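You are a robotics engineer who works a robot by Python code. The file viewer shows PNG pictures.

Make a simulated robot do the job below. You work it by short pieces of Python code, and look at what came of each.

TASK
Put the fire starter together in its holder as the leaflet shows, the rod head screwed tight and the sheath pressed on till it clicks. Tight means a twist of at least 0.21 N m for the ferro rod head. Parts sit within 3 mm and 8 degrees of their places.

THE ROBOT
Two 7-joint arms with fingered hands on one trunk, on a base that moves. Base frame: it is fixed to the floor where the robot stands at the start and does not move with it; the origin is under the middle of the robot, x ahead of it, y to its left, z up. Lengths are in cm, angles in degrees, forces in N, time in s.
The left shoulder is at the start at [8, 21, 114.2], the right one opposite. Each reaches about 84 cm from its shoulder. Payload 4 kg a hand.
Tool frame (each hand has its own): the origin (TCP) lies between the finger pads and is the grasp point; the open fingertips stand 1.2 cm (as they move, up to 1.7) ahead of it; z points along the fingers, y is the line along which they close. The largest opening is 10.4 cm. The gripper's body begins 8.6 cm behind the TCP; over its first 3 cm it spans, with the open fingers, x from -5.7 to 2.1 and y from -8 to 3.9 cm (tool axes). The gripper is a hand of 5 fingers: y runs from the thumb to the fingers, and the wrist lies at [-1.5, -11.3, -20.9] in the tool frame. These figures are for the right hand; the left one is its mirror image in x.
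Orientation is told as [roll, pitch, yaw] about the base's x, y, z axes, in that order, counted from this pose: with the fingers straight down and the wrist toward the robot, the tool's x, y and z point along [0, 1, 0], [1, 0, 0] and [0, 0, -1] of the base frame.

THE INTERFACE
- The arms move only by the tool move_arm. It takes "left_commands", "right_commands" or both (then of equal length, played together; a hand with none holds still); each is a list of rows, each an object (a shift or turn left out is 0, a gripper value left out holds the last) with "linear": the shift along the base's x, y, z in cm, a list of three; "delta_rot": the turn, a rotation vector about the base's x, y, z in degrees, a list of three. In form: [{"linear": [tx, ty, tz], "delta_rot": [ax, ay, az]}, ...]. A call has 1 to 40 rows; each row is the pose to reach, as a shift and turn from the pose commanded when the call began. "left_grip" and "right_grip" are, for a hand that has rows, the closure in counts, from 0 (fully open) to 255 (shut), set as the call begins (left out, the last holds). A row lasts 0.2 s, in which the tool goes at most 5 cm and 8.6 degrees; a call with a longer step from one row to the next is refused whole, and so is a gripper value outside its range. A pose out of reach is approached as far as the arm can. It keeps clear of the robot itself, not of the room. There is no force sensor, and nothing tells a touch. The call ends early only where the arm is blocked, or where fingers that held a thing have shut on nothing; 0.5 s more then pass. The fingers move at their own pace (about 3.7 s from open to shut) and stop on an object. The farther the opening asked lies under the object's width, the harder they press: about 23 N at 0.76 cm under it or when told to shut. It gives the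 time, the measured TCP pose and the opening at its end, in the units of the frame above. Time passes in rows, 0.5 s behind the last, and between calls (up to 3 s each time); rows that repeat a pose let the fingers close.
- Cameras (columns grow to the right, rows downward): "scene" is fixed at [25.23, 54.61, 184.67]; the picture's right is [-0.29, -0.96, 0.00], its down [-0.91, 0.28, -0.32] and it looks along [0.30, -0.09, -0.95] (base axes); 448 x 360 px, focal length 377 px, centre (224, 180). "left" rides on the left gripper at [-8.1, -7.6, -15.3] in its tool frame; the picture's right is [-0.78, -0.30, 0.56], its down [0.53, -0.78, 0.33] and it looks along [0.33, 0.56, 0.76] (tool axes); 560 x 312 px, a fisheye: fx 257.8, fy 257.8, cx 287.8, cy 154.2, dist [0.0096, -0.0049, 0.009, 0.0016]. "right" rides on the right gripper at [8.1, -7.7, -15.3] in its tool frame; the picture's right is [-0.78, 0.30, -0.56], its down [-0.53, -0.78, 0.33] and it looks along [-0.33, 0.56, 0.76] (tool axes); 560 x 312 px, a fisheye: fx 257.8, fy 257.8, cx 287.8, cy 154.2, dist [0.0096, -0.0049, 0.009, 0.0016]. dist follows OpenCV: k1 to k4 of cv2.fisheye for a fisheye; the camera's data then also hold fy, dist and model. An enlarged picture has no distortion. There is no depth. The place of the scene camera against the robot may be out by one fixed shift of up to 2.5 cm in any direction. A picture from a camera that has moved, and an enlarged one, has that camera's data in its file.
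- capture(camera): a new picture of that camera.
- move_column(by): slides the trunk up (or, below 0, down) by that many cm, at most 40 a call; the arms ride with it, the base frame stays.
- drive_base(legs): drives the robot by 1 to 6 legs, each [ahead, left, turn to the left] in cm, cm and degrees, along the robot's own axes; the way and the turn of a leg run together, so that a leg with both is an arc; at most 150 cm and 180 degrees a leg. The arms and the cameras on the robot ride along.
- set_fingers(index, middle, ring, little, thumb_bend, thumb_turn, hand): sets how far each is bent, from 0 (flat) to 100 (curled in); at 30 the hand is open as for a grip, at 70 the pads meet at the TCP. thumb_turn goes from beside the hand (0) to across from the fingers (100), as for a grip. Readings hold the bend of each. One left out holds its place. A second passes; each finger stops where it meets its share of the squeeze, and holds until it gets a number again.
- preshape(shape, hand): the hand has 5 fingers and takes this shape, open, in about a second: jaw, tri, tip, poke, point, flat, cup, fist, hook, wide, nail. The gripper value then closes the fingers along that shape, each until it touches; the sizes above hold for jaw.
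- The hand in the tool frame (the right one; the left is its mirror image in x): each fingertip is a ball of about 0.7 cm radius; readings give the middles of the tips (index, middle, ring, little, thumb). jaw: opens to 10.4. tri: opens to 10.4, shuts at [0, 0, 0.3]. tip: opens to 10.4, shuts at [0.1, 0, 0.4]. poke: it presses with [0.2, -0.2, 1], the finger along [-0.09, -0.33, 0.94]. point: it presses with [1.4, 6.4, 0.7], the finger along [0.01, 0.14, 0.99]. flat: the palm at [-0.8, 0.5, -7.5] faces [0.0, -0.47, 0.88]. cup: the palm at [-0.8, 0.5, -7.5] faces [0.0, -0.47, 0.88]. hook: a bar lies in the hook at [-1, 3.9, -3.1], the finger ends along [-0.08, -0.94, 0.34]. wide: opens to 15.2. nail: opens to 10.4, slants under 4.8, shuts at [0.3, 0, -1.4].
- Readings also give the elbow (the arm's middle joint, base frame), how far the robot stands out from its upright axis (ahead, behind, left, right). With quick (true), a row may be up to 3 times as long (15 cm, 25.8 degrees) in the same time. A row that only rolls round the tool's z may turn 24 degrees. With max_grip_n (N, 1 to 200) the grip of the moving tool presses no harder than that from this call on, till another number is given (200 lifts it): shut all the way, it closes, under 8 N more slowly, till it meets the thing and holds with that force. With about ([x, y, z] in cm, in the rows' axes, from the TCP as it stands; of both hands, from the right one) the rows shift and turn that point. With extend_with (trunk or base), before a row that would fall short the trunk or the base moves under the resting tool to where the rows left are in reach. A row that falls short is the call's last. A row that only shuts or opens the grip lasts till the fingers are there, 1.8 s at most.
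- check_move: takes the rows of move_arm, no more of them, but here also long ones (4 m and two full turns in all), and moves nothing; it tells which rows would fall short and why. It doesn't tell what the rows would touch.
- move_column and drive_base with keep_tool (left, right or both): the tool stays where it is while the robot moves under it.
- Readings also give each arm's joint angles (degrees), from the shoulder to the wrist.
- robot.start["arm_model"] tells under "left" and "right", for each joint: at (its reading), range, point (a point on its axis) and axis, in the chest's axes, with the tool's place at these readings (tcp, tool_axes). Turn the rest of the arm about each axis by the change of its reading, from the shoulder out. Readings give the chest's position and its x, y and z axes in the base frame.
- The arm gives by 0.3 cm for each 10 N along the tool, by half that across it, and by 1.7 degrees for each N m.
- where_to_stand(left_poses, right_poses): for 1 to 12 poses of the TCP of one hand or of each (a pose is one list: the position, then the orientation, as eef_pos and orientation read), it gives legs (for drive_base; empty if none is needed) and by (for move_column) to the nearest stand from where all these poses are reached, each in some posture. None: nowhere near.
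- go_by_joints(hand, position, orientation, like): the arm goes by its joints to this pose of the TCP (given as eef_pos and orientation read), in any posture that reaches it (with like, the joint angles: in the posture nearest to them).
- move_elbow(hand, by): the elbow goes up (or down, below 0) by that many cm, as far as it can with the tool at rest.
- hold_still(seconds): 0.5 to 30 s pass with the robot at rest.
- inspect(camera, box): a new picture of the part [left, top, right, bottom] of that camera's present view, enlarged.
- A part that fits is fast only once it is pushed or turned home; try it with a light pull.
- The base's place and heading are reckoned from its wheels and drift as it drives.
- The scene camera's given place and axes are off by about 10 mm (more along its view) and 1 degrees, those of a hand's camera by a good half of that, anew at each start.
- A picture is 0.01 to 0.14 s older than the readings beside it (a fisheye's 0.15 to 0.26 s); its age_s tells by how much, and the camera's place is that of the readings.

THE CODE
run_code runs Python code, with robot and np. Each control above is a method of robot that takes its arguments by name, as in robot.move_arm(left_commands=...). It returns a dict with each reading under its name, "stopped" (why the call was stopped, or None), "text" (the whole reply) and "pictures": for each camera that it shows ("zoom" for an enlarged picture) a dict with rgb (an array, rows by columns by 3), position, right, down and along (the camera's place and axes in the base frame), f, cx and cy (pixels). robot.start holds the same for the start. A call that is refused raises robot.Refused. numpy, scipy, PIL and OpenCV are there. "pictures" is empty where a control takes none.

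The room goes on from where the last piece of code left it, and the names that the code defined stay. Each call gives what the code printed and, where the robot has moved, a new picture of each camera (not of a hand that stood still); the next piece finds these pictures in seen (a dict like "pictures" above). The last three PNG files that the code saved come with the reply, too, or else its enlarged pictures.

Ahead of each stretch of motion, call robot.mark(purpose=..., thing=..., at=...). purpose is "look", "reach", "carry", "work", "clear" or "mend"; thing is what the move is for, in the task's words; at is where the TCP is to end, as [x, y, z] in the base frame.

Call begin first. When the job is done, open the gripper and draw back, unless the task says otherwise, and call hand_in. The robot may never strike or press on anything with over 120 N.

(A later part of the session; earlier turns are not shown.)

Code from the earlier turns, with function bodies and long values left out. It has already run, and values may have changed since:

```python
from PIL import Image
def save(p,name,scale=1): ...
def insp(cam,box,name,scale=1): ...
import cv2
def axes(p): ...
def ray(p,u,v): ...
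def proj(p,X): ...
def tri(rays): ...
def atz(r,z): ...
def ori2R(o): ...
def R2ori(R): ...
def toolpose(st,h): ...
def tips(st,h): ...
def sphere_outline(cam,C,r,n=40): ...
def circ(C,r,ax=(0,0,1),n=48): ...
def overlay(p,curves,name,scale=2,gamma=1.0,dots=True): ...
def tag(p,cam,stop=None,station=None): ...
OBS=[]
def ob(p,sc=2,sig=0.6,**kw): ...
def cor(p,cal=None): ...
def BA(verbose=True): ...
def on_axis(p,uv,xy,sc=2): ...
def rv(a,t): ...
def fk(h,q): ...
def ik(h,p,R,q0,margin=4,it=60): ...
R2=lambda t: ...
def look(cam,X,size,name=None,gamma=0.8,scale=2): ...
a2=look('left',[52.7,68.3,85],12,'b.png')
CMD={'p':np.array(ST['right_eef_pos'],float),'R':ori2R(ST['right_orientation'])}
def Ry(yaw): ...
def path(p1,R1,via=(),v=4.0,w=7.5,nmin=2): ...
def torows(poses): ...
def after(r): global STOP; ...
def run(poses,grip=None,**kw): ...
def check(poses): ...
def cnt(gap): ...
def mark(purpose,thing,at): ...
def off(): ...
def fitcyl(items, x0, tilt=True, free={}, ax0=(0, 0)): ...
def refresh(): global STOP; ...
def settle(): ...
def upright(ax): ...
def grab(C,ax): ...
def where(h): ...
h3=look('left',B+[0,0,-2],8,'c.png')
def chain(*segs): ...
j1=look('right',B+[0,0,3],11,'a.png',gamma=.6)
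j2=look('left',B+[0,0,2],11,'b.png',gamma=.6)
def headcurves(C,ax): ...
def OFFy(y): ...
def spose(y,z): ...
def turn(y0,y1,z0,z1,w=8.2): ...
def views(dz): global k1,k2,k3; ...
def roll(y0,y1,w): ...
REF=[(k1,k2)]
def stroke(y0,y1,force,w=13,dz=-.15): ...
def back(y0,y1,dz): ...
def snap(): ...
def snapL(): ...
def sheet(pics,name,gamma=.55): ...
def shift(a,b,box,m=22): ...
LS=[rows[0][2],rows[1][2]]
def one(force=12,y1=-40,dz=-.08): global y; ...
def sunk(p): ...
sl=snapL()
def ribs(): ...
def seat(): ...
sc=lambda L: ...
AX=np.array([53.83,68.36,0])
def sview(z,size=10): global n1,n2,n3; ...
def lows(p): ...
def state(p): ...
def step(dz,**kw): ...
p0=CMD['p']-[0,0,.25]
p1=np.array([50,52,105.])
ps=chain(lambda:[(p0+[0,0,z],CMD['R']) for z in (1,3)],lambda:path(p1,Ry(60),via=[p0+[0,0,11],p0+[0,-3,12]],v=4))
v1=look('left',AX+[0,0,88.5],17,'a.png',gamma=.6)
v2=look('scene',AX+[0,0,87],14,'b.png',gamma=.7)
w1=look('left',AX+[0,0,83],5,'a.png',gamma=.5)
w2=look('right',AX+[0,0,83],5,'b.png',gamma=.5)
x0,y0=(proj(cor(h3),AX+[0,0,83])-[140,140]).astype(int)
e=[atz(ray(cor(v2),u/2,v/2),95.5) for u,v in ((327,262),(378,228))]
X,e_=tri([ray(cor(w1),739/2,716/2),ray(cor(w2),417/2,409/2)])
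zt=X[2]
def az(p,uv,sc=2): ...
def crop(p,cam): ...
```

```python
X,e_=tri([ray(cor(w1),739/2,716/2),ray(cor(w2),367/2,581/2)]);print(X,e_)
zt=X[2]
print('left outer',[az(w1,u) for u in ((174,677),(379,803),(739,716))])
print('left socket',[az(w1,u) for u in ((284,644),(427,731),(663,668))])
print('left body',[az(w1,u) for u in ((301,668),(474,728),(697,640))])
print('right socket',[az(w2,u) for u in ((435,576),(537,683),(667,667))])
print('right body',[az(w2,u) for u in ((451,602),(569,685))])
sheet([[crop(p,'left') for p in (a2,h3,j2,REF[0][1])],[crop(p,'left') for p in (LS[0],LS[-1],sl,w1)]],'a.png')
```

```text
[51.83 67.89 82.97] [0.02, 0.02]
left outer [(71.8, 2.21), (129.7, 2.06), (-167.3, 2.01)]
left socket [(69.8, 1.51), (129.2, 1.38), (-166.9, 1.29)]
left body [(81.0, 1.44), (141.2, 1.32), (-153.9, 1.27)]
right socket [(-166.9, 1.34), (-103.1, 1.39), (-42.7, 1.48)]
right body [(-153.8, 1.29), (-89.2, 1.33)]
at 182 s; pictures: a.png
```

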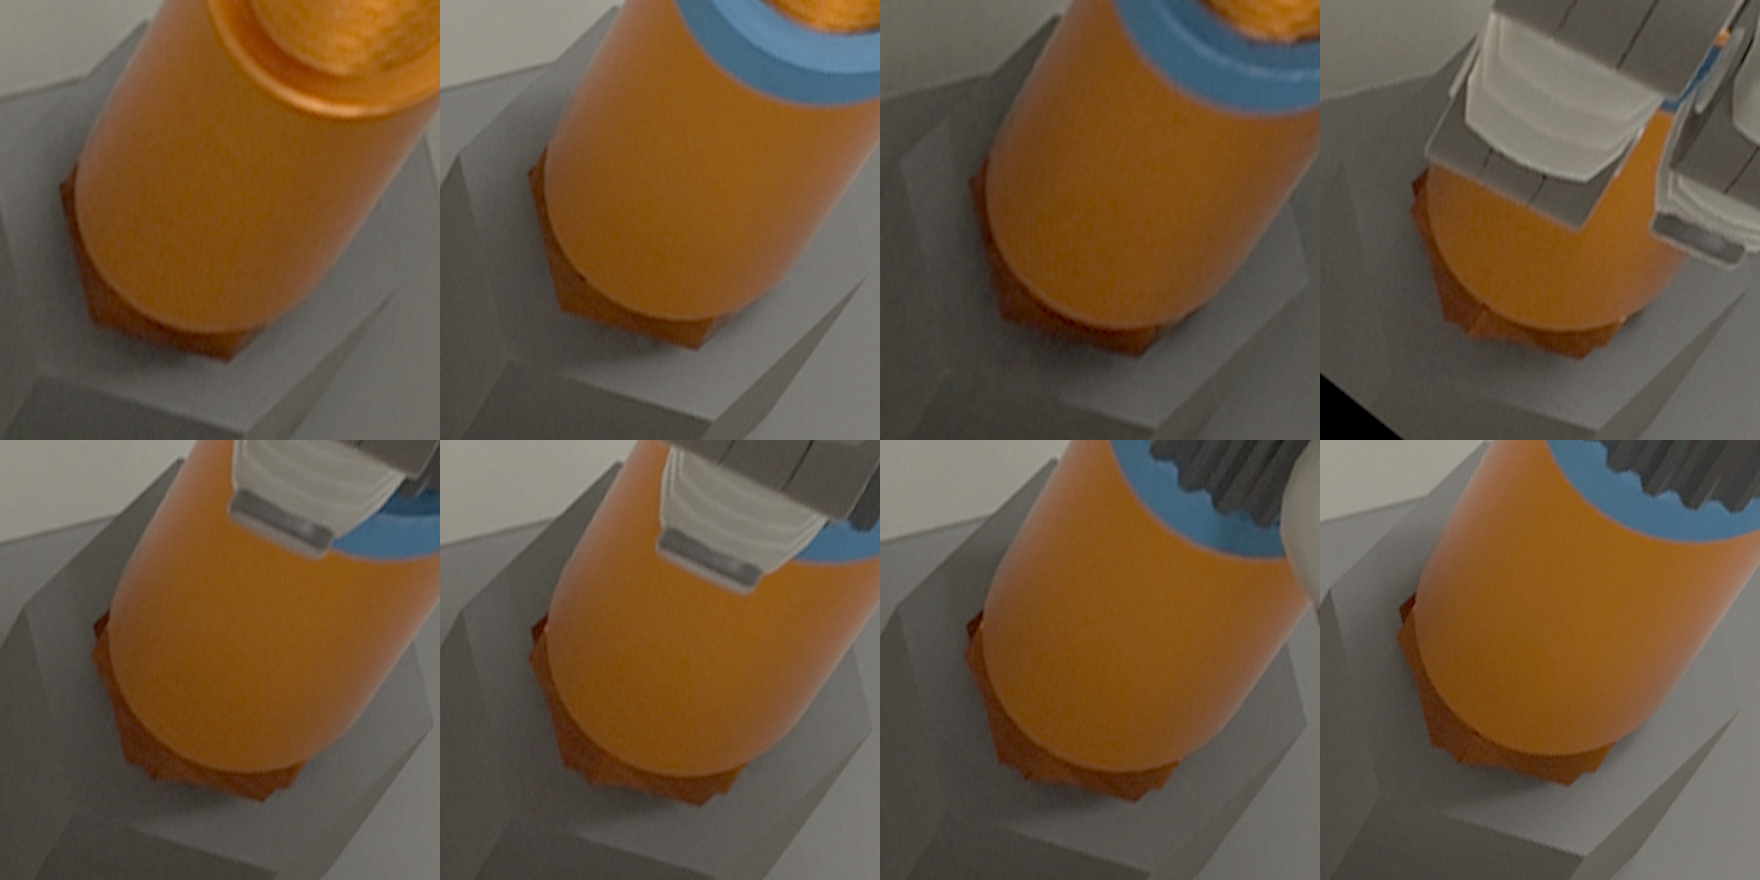

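```python
def findpic(name,u):
    return [o[0] for o in OBS if o[1]==name and abs(o[2]-u/2)<.01][0]
ka=findpic('hB',198);kb=findpic('hD',240)
def phase(p,uv,C,yaw):
    o=[]
    for u,v in uv:
        d=atz(ray(cor(p),u/2,v/2),C[2])[:2]-C[:2];o.append(np.degrees(np.arctan2(d[1],d[0]))-yaw)
    return np.array(o)%360
print(phase(j1,[(364,462),(356,492),(355,525),(360,561),(374,593),(395,619)],np.array([53.89,68.42,89.0]),140.3))
print(phase(ka,[(251,500),(241,533),(240,569),(246,607),(261,641),(283,671)],np.array([53.8,68.27,87.5]),140.2))
print(phase(kb,[(300,497),(284,527),(278,562),(279,598),(289,634),(307,665)],np.array([53.82,68.3,87.44]),-39.8))
c1_,_=fitcyl([(w1,0,'r',[(349,75),(365,122),(420,153),(500,166),(600,162),(700,142),(800,100),(870,48)]),(w2,0,'r',[(655,270),(665,215),(668,325),(705,380),(770,425),(830,438),(890,422),(928,375)])],AX+[0,0,88.75],tilt=False,free={'r':1.42})
c2_,_=fitcyl([(w1,0,'r',[(432,40),(445,82),(490,112),(560,122),(640,111),(720,83),(785,42)]),(w2,0,'r',[(690,270),(700,320),(735,365),(785,394),(830,401),(870,388)])],AX+[0,0,88.75],tilt=False,free={'r':1.05})
print(c2_-c1_)
```

```text
[ 88.97 102.68 116.6  131.47 145.71 159.97]
[ 90.35 104.66 118.64 133.02 146.84 161.09]
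[ 80.6   95.94 110.6  124.66 138.8  152.55]
C [53.94 68.43 88.76] +- [0.01 0.01 0.  ] tilt deg [ 0. -0.] +- [0.01 0.01] {'r': 1.424} rms 0.034
C [53.9  68.39 88.85] +- [0.02 0.01 0.04] tilt deg [ 0. -0.] +- [0.01 0.01] {'r': 1.076} rms 0.015
[-0.03 -0.04  0.1 ]
at 182 s; pictures: none, as the robot has not moved
```

```python
x1=look('left',AX+[0,0,88.6],3.6,'a.png',gamma=.45)
x2=look('right',AX+[0,0,88.6],3.6,'b.png',gamma=.45)
itx=[(w1,0,'r',[(349,75),(365,122),(420,153),(500,166),(600,162),(700,142),(800,100),(870,48)]),(w2,0,'r',[(655,270),(665,215),(668,325),(705,380),(770,425),(830,438),(890,422),(928,375)]),(w1,'g','rs',[(432,40),(445,82),(490,112),(560,122),(640,111),(720,83),(785,42)]),(w2,'g','rs',[(690,270),(700,320),(735,365),(785,394),(830,401),(870,388)])]
for z in (88.7,88.9,89.0): fitcyl(itx,AX+[0,0,z],tilt=False,free={'r':1.42,'rs':1.05,'g':0.02})
```

```text
C [53.92 68.41 88.77] +- [0.01 0.01 0.02] tilt deg [ 0. -0.] +- [0.01 0.01] {'r': 1.428, 'rs': 1.061, 'g': 0.04} rms 0.031
C [53.92 68.41 88.77] +- [0.01 0.01 0.02] tilt deg [ 0. -0.] +- [0.01 0.01] {'r': 1.428, 'rs': 1.061, 'g': 0.04} rms 0.031
C [53.92 68.41 88.77] +- [0.01 0.01 0.02] tilt deg [ 0. -0.] +- [0.01 0.01] {'r': 1.428, 'rs': 1.061, 'g': 0.04} rms 0.031
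at 184 s; pictures: a.png, b.png
```

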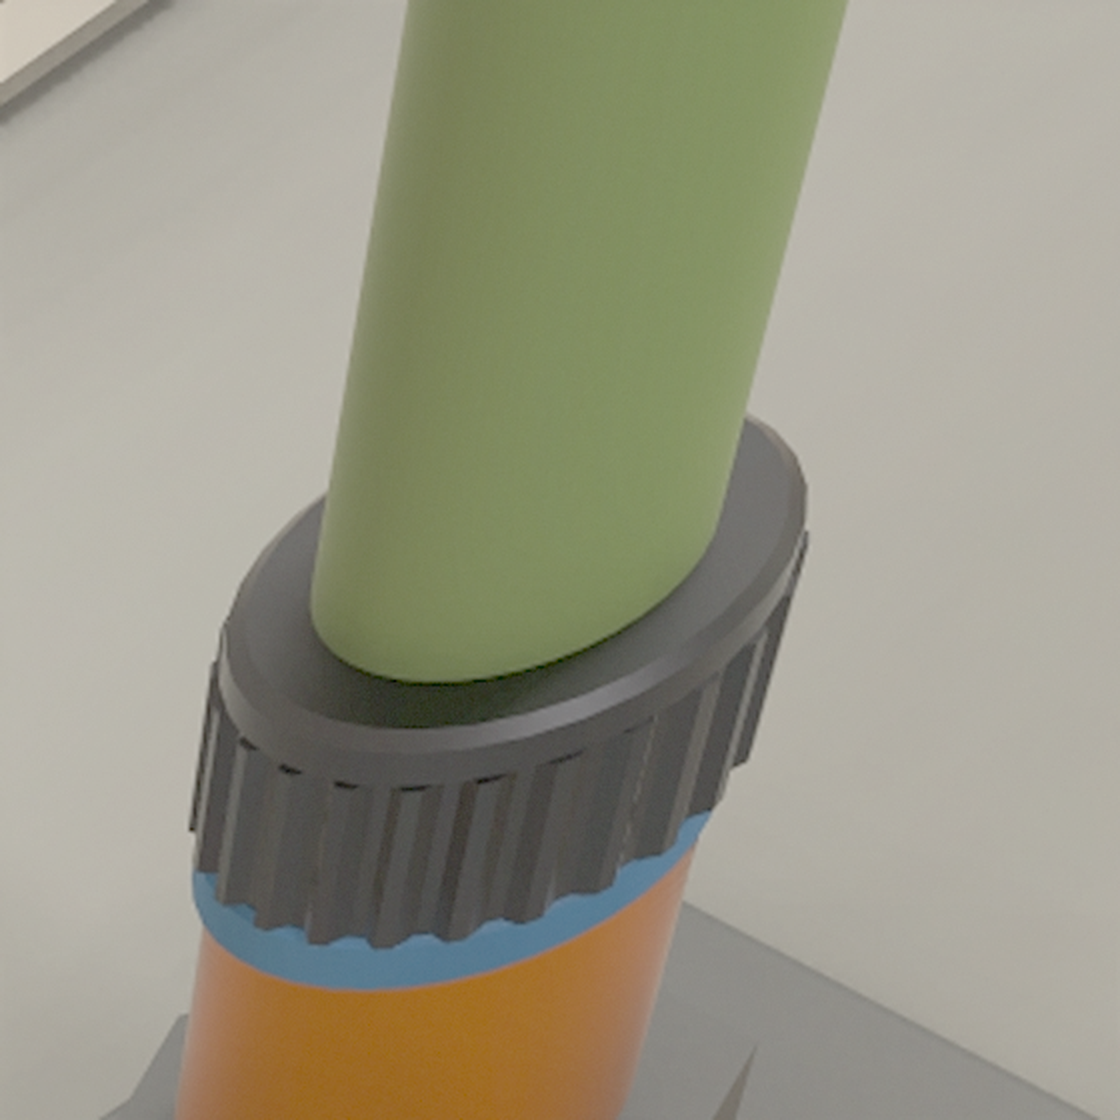

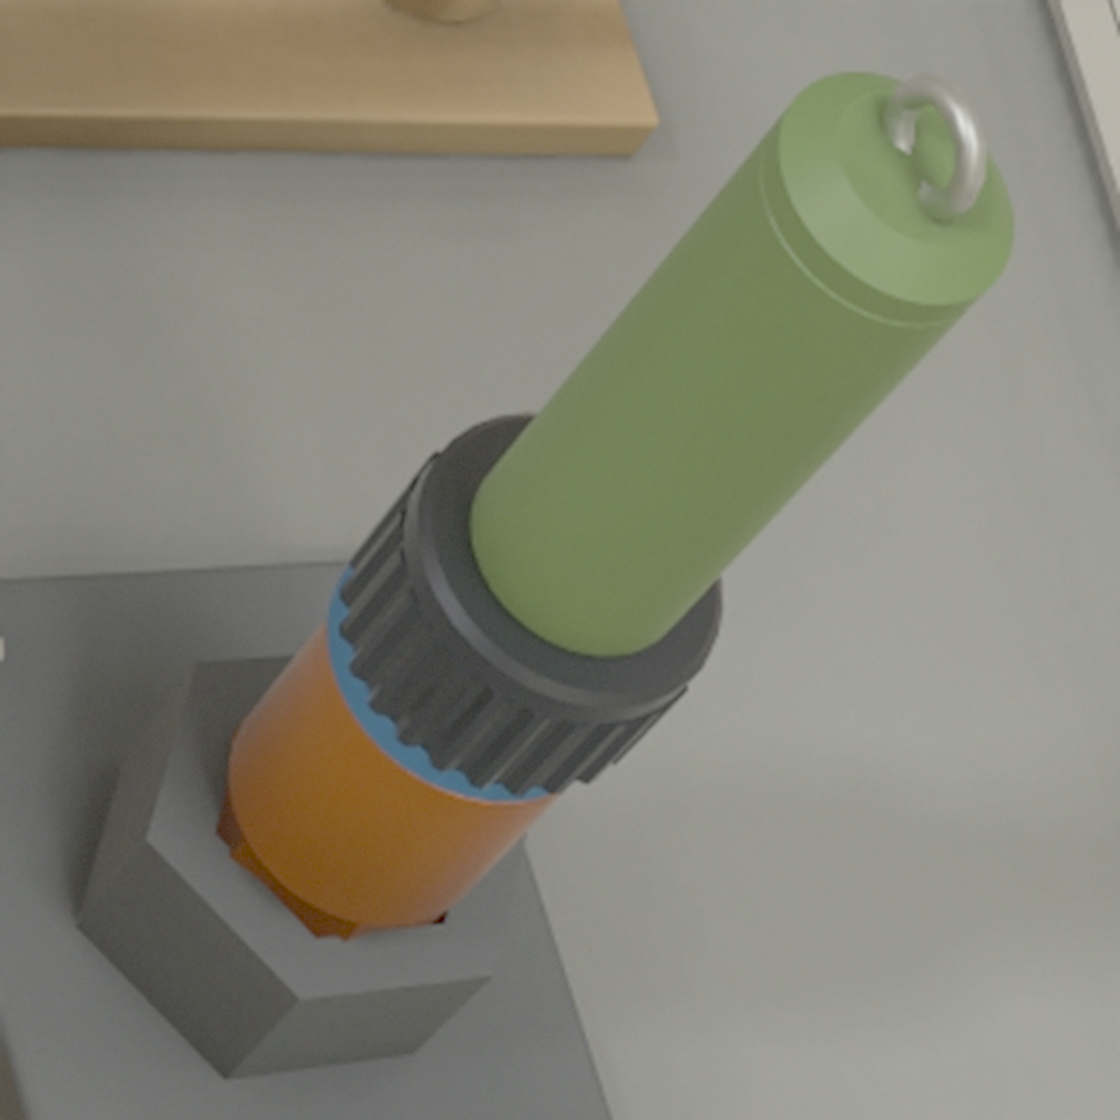

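Request:
hand_in()

```text
Handed in.
```

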